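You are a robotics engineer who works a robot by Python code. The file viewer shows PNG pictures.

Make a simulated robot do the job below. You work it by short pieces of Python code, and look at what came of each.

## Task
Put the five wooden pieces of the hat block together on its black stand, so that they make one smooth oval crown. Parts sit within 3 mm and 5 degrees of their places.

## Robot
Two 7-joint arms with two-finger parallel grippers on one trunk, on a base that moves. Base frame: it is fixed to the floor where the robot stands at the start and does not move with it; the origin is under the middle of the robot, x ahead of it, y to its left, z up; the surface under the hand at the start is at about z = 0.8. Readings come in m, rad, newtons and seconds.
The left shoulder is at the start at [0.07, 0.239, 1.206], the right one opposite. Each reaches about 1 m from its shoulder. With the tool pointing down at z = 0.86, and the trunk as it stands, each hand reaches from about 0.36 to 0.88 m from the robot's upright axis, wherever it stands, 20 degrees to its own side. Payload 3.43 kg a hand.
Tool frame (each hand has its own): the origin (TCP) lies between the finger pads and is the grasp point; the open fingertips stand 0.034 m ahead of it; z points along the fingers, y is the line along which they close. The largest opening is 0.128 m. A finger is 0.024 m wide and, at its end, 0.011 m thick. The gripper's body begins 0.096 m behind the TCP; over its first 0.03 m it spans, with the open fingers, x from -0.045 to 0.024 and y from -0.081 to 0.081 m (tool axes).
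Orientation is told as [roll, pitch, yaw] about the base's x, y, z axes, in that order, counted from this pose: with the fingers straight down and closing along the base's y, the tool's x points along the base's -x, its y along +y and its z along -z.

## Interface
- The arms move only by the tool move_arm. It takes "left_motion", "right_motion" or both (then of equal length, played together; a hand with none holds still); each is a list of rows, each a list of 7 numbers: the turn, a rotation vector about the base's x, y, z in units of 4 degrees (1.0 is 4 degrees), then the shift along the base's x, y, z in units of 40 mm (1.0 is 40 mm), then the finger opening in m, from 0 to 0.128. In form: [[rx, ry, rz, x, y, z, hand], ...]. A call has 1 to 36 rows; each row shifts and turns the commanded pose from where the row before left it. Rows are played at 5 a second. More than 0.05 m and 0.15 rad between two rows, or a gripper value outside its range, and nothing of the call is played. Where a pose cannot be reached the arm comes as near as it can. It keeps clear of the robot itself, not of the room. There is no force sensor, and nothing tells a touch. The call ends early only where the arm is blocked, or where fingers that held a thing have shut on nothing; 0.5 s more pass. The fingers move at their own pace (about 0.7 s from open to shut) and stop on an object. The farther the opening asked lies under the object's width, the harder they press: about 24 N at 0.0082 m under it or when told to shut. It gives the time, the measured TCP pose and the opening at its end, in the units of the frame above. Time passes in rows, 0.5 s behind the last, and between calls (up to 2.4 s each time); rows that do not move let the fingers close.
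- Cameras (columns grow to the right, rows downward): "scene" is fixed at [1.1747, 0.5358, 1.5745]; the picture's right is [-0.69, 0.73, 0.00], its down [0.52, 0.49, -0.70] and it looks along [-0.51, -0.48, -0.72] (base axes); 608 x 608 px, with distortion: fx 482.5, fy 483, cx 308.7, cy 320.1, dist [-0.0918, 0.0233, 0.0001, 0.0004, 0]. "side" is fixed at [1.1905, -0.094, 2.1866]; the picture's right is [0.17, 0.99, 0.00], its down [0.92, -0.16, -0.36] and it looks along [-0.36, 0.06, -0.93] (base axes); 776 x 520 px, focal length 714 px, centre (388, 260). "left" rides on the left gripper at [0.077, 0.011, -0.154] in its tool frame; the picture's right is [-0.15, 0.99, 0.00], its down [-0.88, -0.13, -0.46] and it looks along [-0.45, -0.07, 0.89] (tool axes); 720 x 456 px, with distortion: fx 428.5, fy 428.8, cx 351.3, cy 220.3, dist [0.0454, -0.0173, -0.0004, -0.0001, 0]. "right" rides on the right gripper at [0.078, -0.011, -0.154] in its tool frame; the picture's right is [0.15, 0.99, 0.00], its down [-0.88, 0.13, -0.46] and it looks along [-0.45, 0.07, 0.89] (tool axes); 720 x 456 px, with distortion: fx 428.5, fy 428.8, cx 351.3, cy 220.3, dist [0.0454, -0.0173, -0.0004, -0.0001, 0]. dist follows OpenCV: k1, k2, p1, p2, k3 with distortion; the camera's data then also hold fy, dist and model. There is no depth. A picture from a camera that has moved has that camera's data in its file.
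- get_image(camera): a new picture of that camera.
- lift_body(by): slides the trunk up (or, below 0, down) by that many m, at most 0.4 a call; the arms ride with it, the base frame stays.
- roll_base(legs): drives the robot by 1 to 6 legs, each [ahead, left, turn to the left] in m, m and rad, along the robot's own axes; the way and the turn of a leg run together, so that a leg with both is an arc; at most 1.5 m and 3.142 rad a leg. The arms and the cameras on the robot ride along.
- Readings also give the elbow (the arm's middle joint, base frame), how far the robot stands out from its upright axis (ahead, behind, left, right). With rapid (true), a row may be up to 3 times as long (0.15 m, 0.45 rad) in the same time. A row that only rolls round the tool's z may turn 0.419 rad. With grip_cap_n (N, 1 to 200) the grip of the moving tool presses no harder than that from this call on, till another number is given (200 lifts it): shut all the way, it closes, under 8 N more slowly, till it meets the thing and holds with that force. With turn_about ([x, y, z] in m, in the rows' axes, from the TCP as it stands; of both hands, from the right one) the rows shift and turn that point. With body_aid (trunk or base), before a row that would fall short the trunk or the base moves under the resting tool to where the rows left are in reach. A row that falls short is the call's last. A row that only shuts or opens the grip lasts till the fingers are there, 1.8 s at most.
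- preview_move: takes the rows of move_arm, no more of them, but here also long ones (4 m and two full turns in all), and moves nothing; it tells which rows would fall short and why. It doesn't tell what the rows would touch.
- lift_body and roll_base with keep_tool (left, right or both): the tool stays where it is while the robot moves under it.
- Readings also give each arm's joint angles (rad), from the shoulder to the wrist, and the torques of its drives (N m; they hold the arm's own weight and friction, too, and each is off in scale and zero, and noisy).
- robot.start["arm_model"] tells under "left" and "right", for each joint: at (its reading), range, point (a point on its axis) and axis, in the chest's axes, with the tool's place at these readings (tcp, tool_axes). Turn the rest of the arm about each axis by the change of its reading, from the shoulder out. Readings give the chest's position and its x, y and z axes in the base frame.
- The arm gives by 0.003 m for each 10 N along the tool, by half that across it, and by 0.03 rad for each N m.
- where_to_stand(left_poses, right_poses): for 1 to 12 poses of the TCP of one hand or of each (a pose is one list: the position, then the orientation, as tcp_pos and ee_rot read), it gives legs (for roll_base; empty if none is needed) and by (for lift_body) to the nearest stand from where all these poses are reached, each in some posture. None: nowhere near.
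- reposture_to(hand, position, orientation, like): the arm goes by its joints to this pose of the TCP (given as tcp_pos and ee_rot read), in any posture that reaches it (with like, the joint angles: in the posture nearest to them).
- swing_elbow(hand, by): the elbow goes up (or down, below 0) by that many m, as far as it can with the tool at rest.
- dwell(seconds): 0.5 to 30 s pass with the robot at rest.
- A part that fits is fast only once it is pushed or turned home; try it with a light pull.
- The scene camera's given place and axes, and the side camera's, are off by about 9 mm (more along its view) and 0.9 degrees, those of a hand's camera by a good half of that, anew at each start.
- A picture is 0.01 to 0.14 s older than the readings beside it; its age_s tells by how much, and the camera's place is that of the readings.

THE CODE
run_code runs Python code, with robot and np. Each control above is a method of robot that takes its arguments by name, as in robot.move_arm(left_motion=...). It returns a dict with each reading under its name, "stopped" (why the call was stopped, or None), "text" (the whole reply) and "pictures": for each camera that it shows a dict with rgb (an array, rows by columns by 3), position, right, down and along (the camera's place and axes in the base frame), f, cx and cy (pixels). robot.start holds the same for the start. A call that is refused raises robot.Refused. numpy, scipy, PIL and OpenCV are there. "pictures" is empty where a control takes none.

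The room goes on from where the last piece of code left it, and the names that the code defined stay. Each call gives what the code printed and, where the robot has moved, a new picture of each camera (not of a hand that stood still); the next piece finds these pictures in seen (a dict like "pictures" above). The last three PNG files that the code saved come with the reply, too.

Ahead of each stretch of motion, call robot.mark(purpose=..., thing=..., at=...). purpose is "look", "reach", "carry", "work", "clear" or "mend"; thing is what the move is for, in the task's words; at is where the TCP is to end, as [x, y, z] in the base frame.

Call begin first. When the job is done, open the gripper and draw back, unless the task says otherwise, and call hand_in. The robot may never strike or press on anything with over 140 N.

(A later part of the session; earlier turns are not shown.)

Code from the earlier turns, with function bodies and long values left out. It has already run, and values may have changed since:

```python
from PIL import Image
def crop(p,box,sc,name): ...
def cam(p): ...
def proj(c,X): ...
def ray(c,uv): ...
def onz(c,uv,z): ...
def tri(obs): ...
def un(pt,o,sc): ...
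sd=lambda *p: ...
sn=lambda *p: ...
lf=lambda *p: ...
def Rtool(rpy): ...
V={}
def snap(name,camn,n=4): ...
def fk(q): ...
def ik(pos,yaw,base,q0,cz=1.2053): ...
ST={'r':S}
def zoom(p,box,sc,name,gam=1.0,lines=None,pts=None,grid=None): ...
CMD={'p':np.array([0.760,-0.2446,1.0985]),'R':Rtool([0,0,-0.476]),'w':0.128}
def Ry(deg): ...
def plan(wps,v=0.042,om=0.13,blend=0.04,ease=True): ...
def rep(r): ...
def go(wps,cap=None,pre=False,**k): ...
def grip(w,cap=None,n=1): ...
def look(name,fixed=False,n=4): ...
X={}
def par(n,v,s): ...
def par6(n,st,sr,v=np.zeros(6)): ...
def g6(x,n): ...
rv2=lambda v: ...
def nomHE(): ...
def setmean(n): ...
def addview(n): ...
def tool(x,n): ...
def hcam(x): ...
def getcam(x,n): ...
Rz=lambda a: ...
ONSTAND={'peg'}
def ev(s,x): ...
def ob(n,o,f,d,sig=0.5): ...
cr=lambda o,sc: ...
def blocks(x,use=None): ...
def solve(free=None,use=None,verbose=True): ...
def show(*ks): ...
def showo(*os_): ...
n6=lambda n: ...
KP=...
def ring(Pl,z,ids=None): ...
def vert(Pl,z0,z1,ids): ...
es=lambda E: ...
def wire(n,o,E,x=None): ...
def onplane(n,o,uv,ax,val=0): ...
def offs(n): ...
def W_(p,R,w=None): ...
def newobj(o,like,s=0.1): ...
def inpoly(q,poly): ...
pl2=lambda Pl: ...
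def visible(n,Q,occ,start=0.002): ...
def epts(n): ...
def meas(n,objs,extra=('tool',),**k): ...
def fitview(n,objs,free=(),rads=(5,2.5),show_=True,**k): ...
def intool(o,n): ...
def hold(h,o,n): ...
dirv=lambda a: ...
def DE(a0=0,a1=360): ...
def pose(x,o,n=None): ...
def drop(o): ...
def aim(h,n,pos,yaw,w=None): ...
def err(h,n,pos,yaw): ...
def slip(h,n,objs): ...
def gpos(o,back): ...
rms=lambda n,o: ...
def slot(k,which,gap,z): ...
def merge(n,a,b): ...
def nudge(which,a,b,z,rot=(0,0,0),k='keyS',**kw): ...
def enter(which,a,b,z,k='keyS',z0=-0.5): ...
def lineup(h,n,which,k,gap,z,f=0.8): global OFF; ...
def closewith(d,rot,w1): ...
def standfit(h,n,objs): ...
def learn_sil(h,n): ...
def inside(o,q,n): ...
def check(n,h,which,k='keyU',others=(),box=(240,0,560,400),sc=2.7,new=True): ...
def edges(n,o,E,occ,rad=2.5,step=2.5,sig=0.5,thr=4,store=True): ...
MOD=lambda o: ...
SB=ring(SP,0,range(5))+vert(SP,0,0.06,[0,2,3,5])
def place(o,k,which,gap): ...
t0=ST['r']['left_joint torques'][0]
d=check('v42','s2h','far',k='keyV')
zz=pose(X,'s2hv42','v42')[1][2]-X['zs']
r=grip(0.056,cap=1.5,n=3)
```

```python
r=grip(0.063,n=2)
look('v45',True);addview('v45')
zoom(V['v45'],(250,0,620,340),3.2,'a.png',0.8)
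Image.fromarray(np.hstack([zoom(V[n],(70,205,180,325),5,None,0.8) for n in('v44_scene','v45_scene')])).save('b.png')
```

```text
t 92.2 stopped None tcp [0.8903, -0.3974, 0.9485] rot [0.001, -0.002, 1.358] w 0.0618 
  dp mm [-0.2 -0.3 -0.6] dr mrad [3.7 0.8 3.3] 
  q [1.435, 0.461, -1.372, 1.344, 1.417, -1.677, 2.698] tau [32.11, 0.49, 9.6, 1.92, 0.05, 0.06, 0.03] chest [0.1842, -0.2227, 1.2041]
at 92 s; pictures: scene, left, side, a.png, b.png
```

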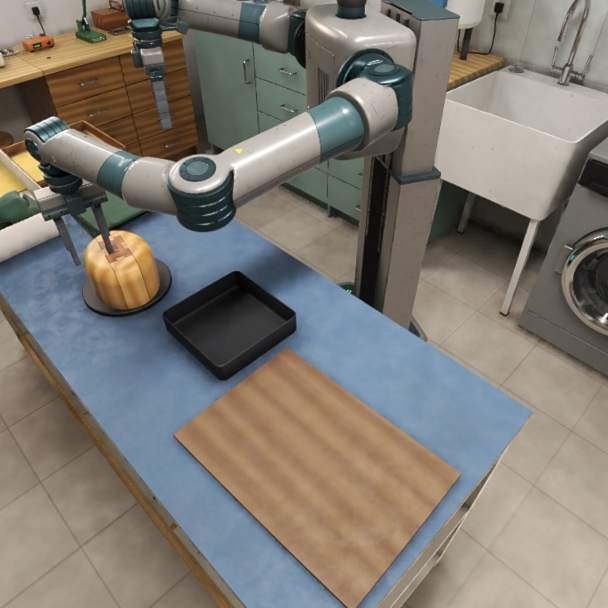

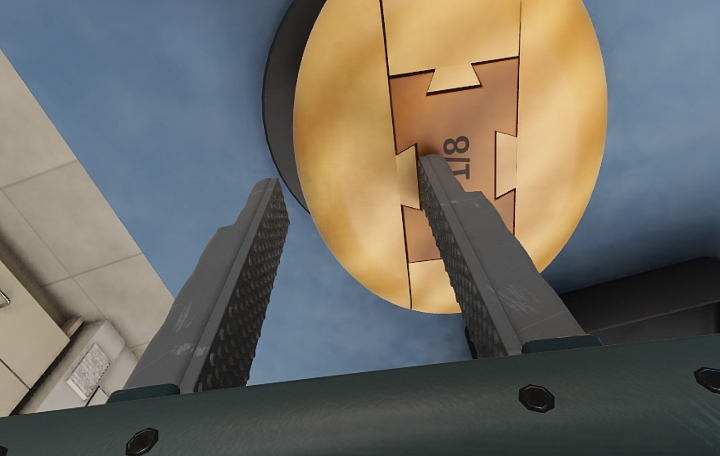

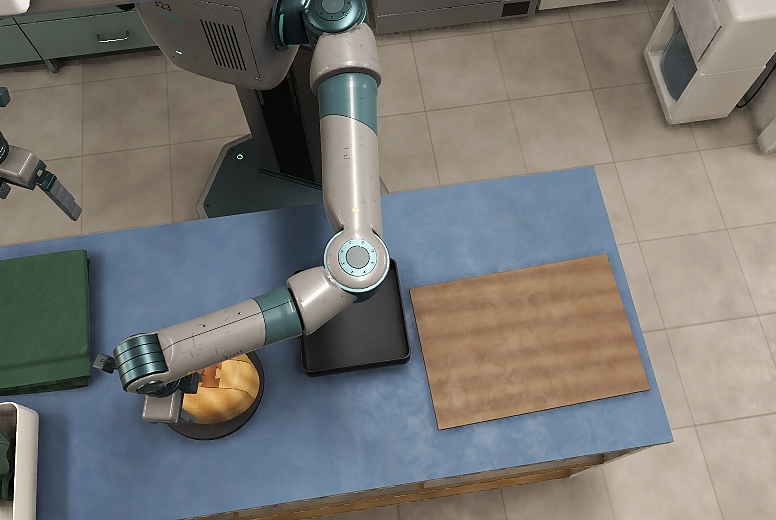

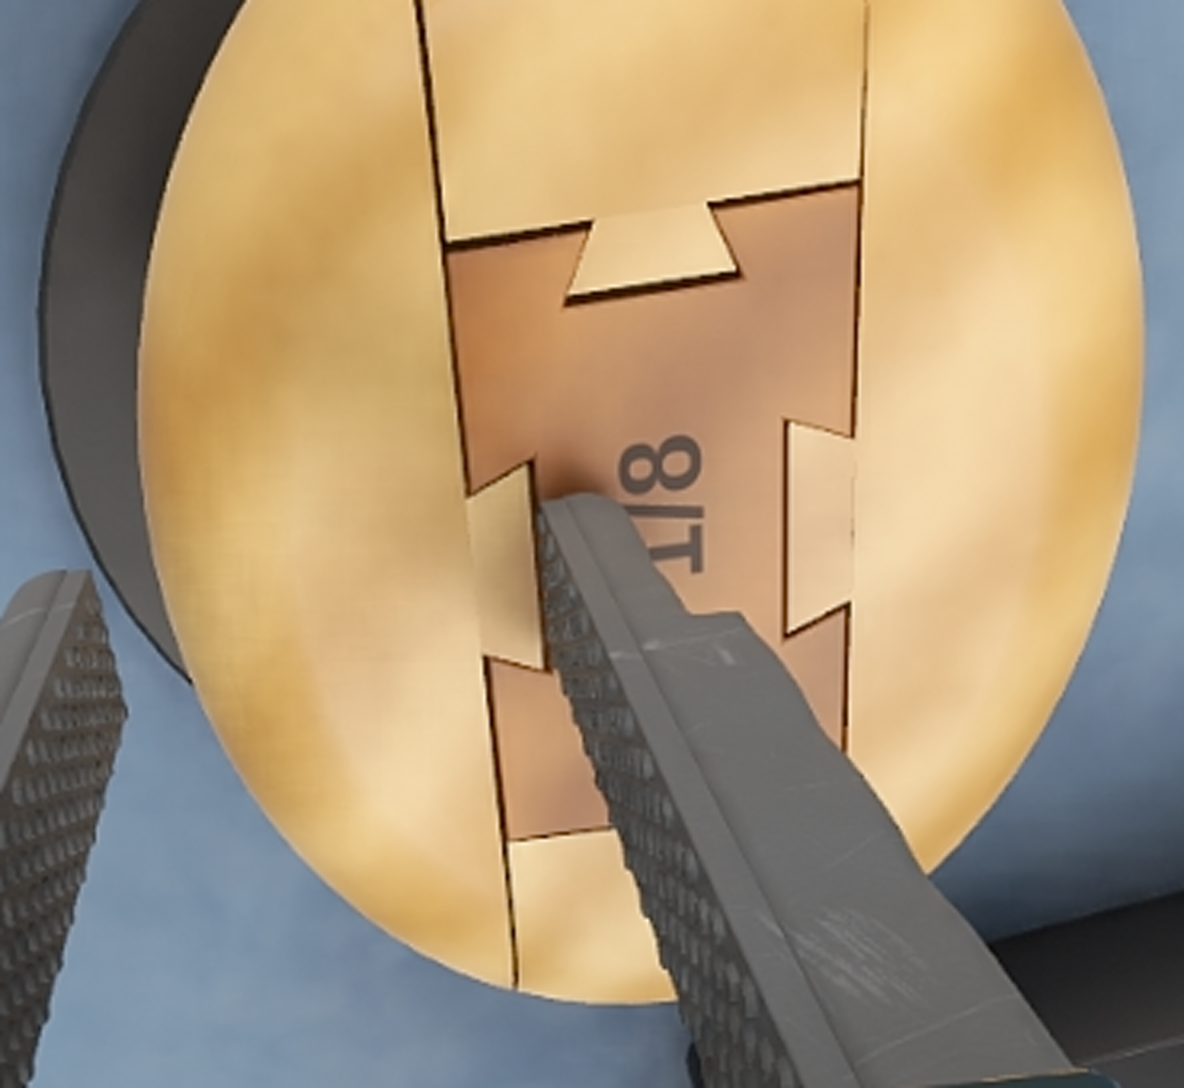

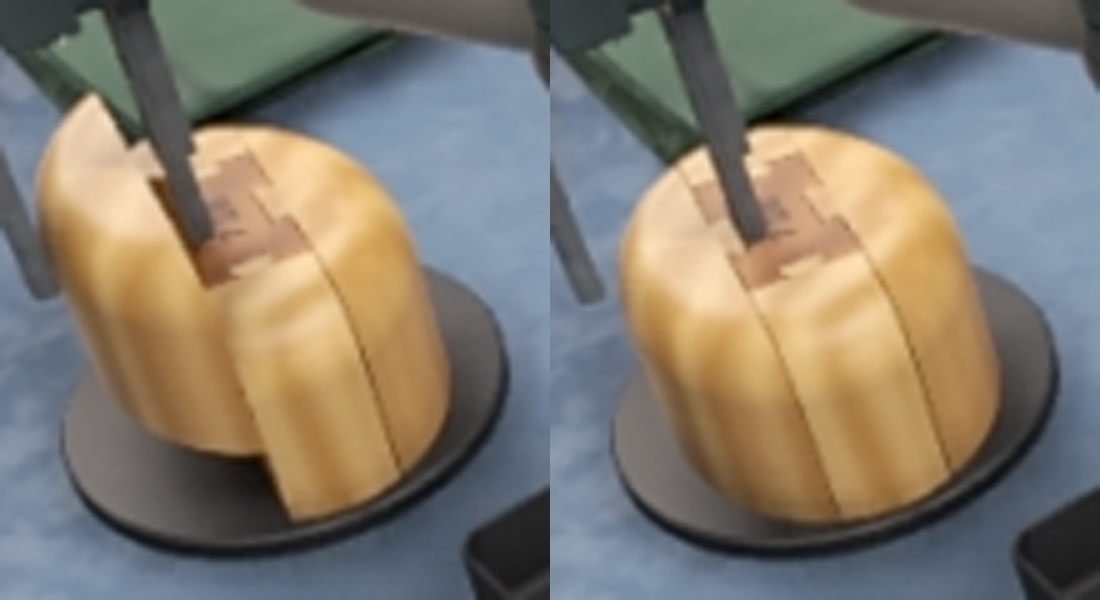

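```python
robot.mark(purpose='clear',thing='hat block',at=[0.79,-0.41,1.09])
go([(CMD['p']+[0,0,0.06],None,0.09),((0.79,-0.41,1.09),None,0.128)],cap=200,blend=0.03,v=0.035)
n='v46';look(n,True);addview(n)
SKIP={6,8,16,18,1,3,11,13}
for m in('v45','v46'):
    newobj('keyF'+m,'keyVv43',0.003);ONSTAND.add('keyF'+m);fitview(m,['keyF'+m],free=['keyF'+m+c for c in 'xya'],thr=5,rads=(3,1.5));showo('keyF'+m);show(f'T{m}_2')
showo('peg')
f=cr((250,0),3.2)
print('joint corners in key frame, mm',np.round(onplane('v45','keyFv45',[f(446,240),f(858,177),f(508,842),f(467,498),f(483,655),f(857,438),f(851,601)],2,X['H'])[:,:2]*1e3,1).tolist())
zoom(V[n],(130,0,400,260),4,'a.png',0.8,wire(n,'peg',DE()))
zoom(V['v46_scene'],(70,215,180,325),8,'b.png',0.8,wire('v46_scene','peg',DE(-100,80)));
```

```text
t 94.1 stopped None tcp [0.7894, -0.4104, 1.0867] rot [0.003, 0.0, 1.358] w 0.1279 
  dp mm [-0.6 -0.4 -3.3] dr mrad [2.2 3.2 3.3] 
  q [1.717, 0.464, -1.464, 1.609, 1.71, -1.735, 2.997] tau [30.39, -0.67, 10.54, -0.52, 0.14, -0.04, 0.01] chest [0.184, -0.2227, 1.2045]
cost 173.5 213 v45/keyFv45/ed:0.50
keyFv45 0.8423 -0.3878 -102.32  ±0.7 0.7 0.08
Tv45_2=1.5±0.1
cost 123.3 162 v46/keyFv46/ed:0.41
keyFv46 0.8432 -0.3880 -102.47  ±0.7 0.7 0.11
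Tv46_2=3.9±0.3
peg 0.8411 -0.3888 77.11  ±0.4 0.3 0.26
joint corners in key frame, mm [[46.4, 25.7], [45.8, -25.8], [-45.7, 25.9], [11.9, 26.5], [-12.5, 26.6], [12.2, -26.8], [-12.0, -26.6]]
at 94 s; pictures: scene, left, side, a.png, b.png
```

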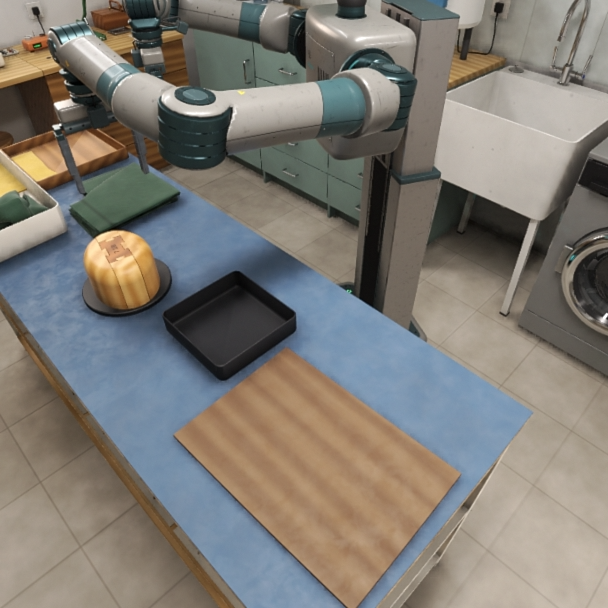

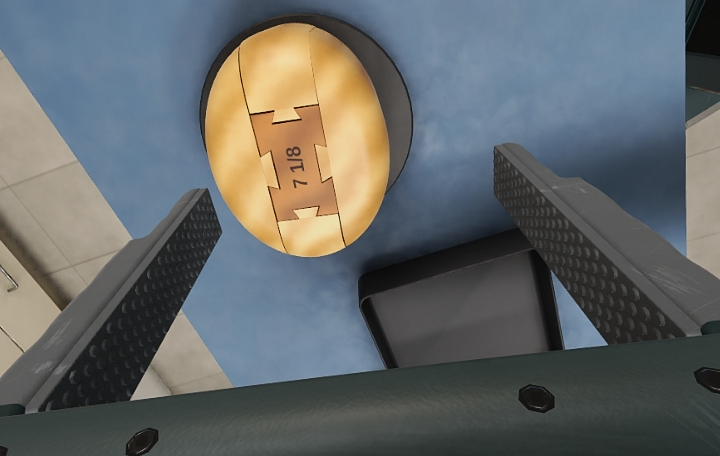

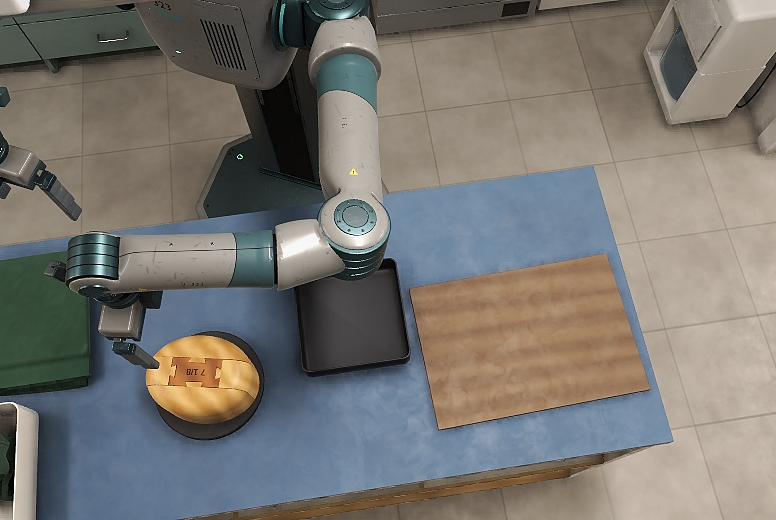

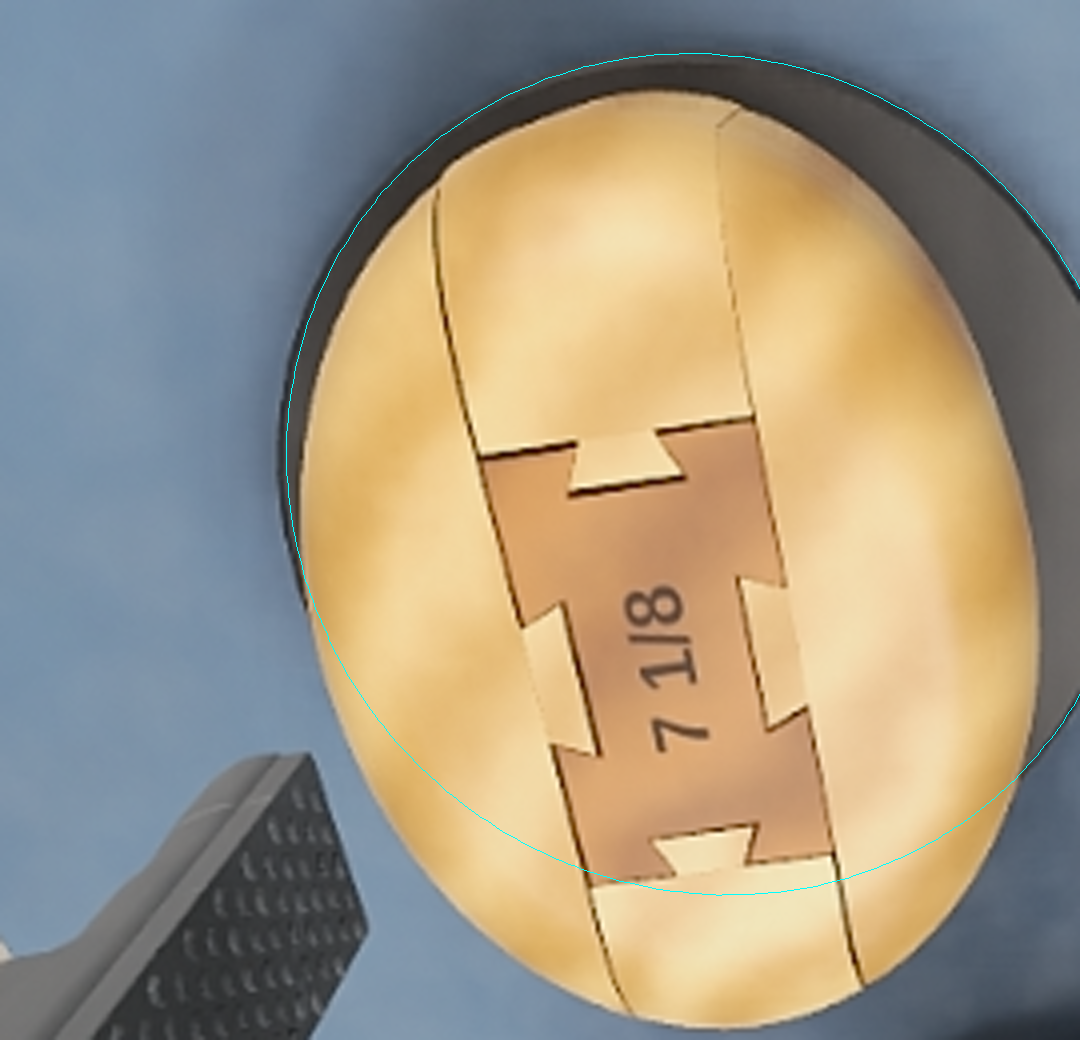

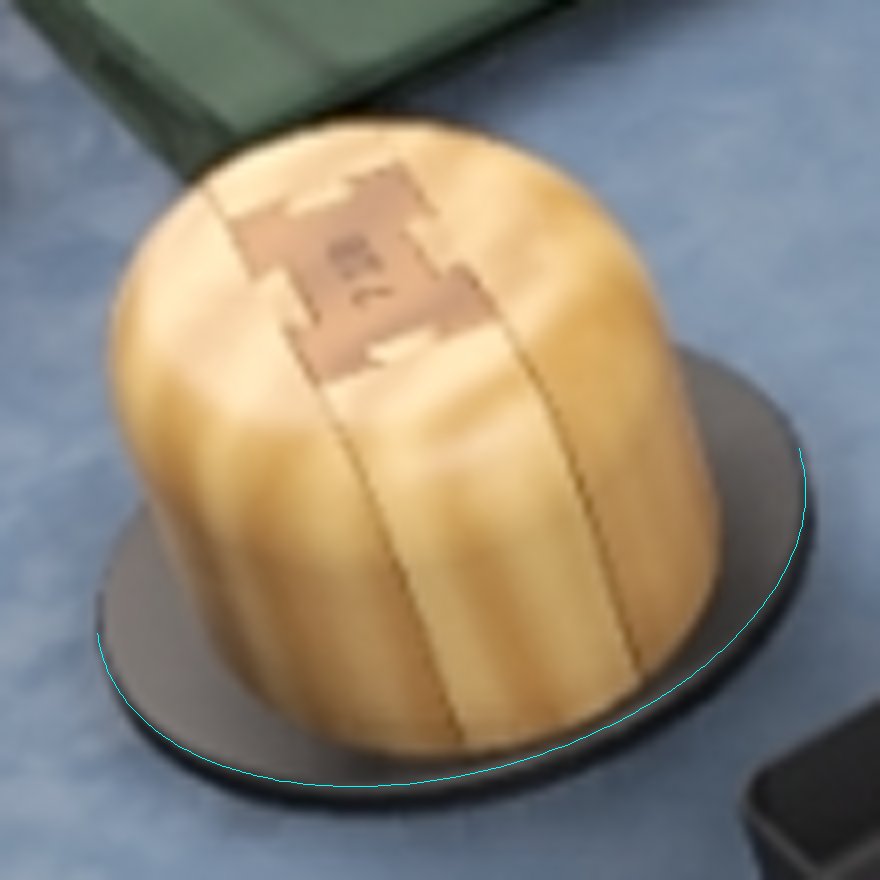

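Request:
hand_in()

```text
Handed in.
```

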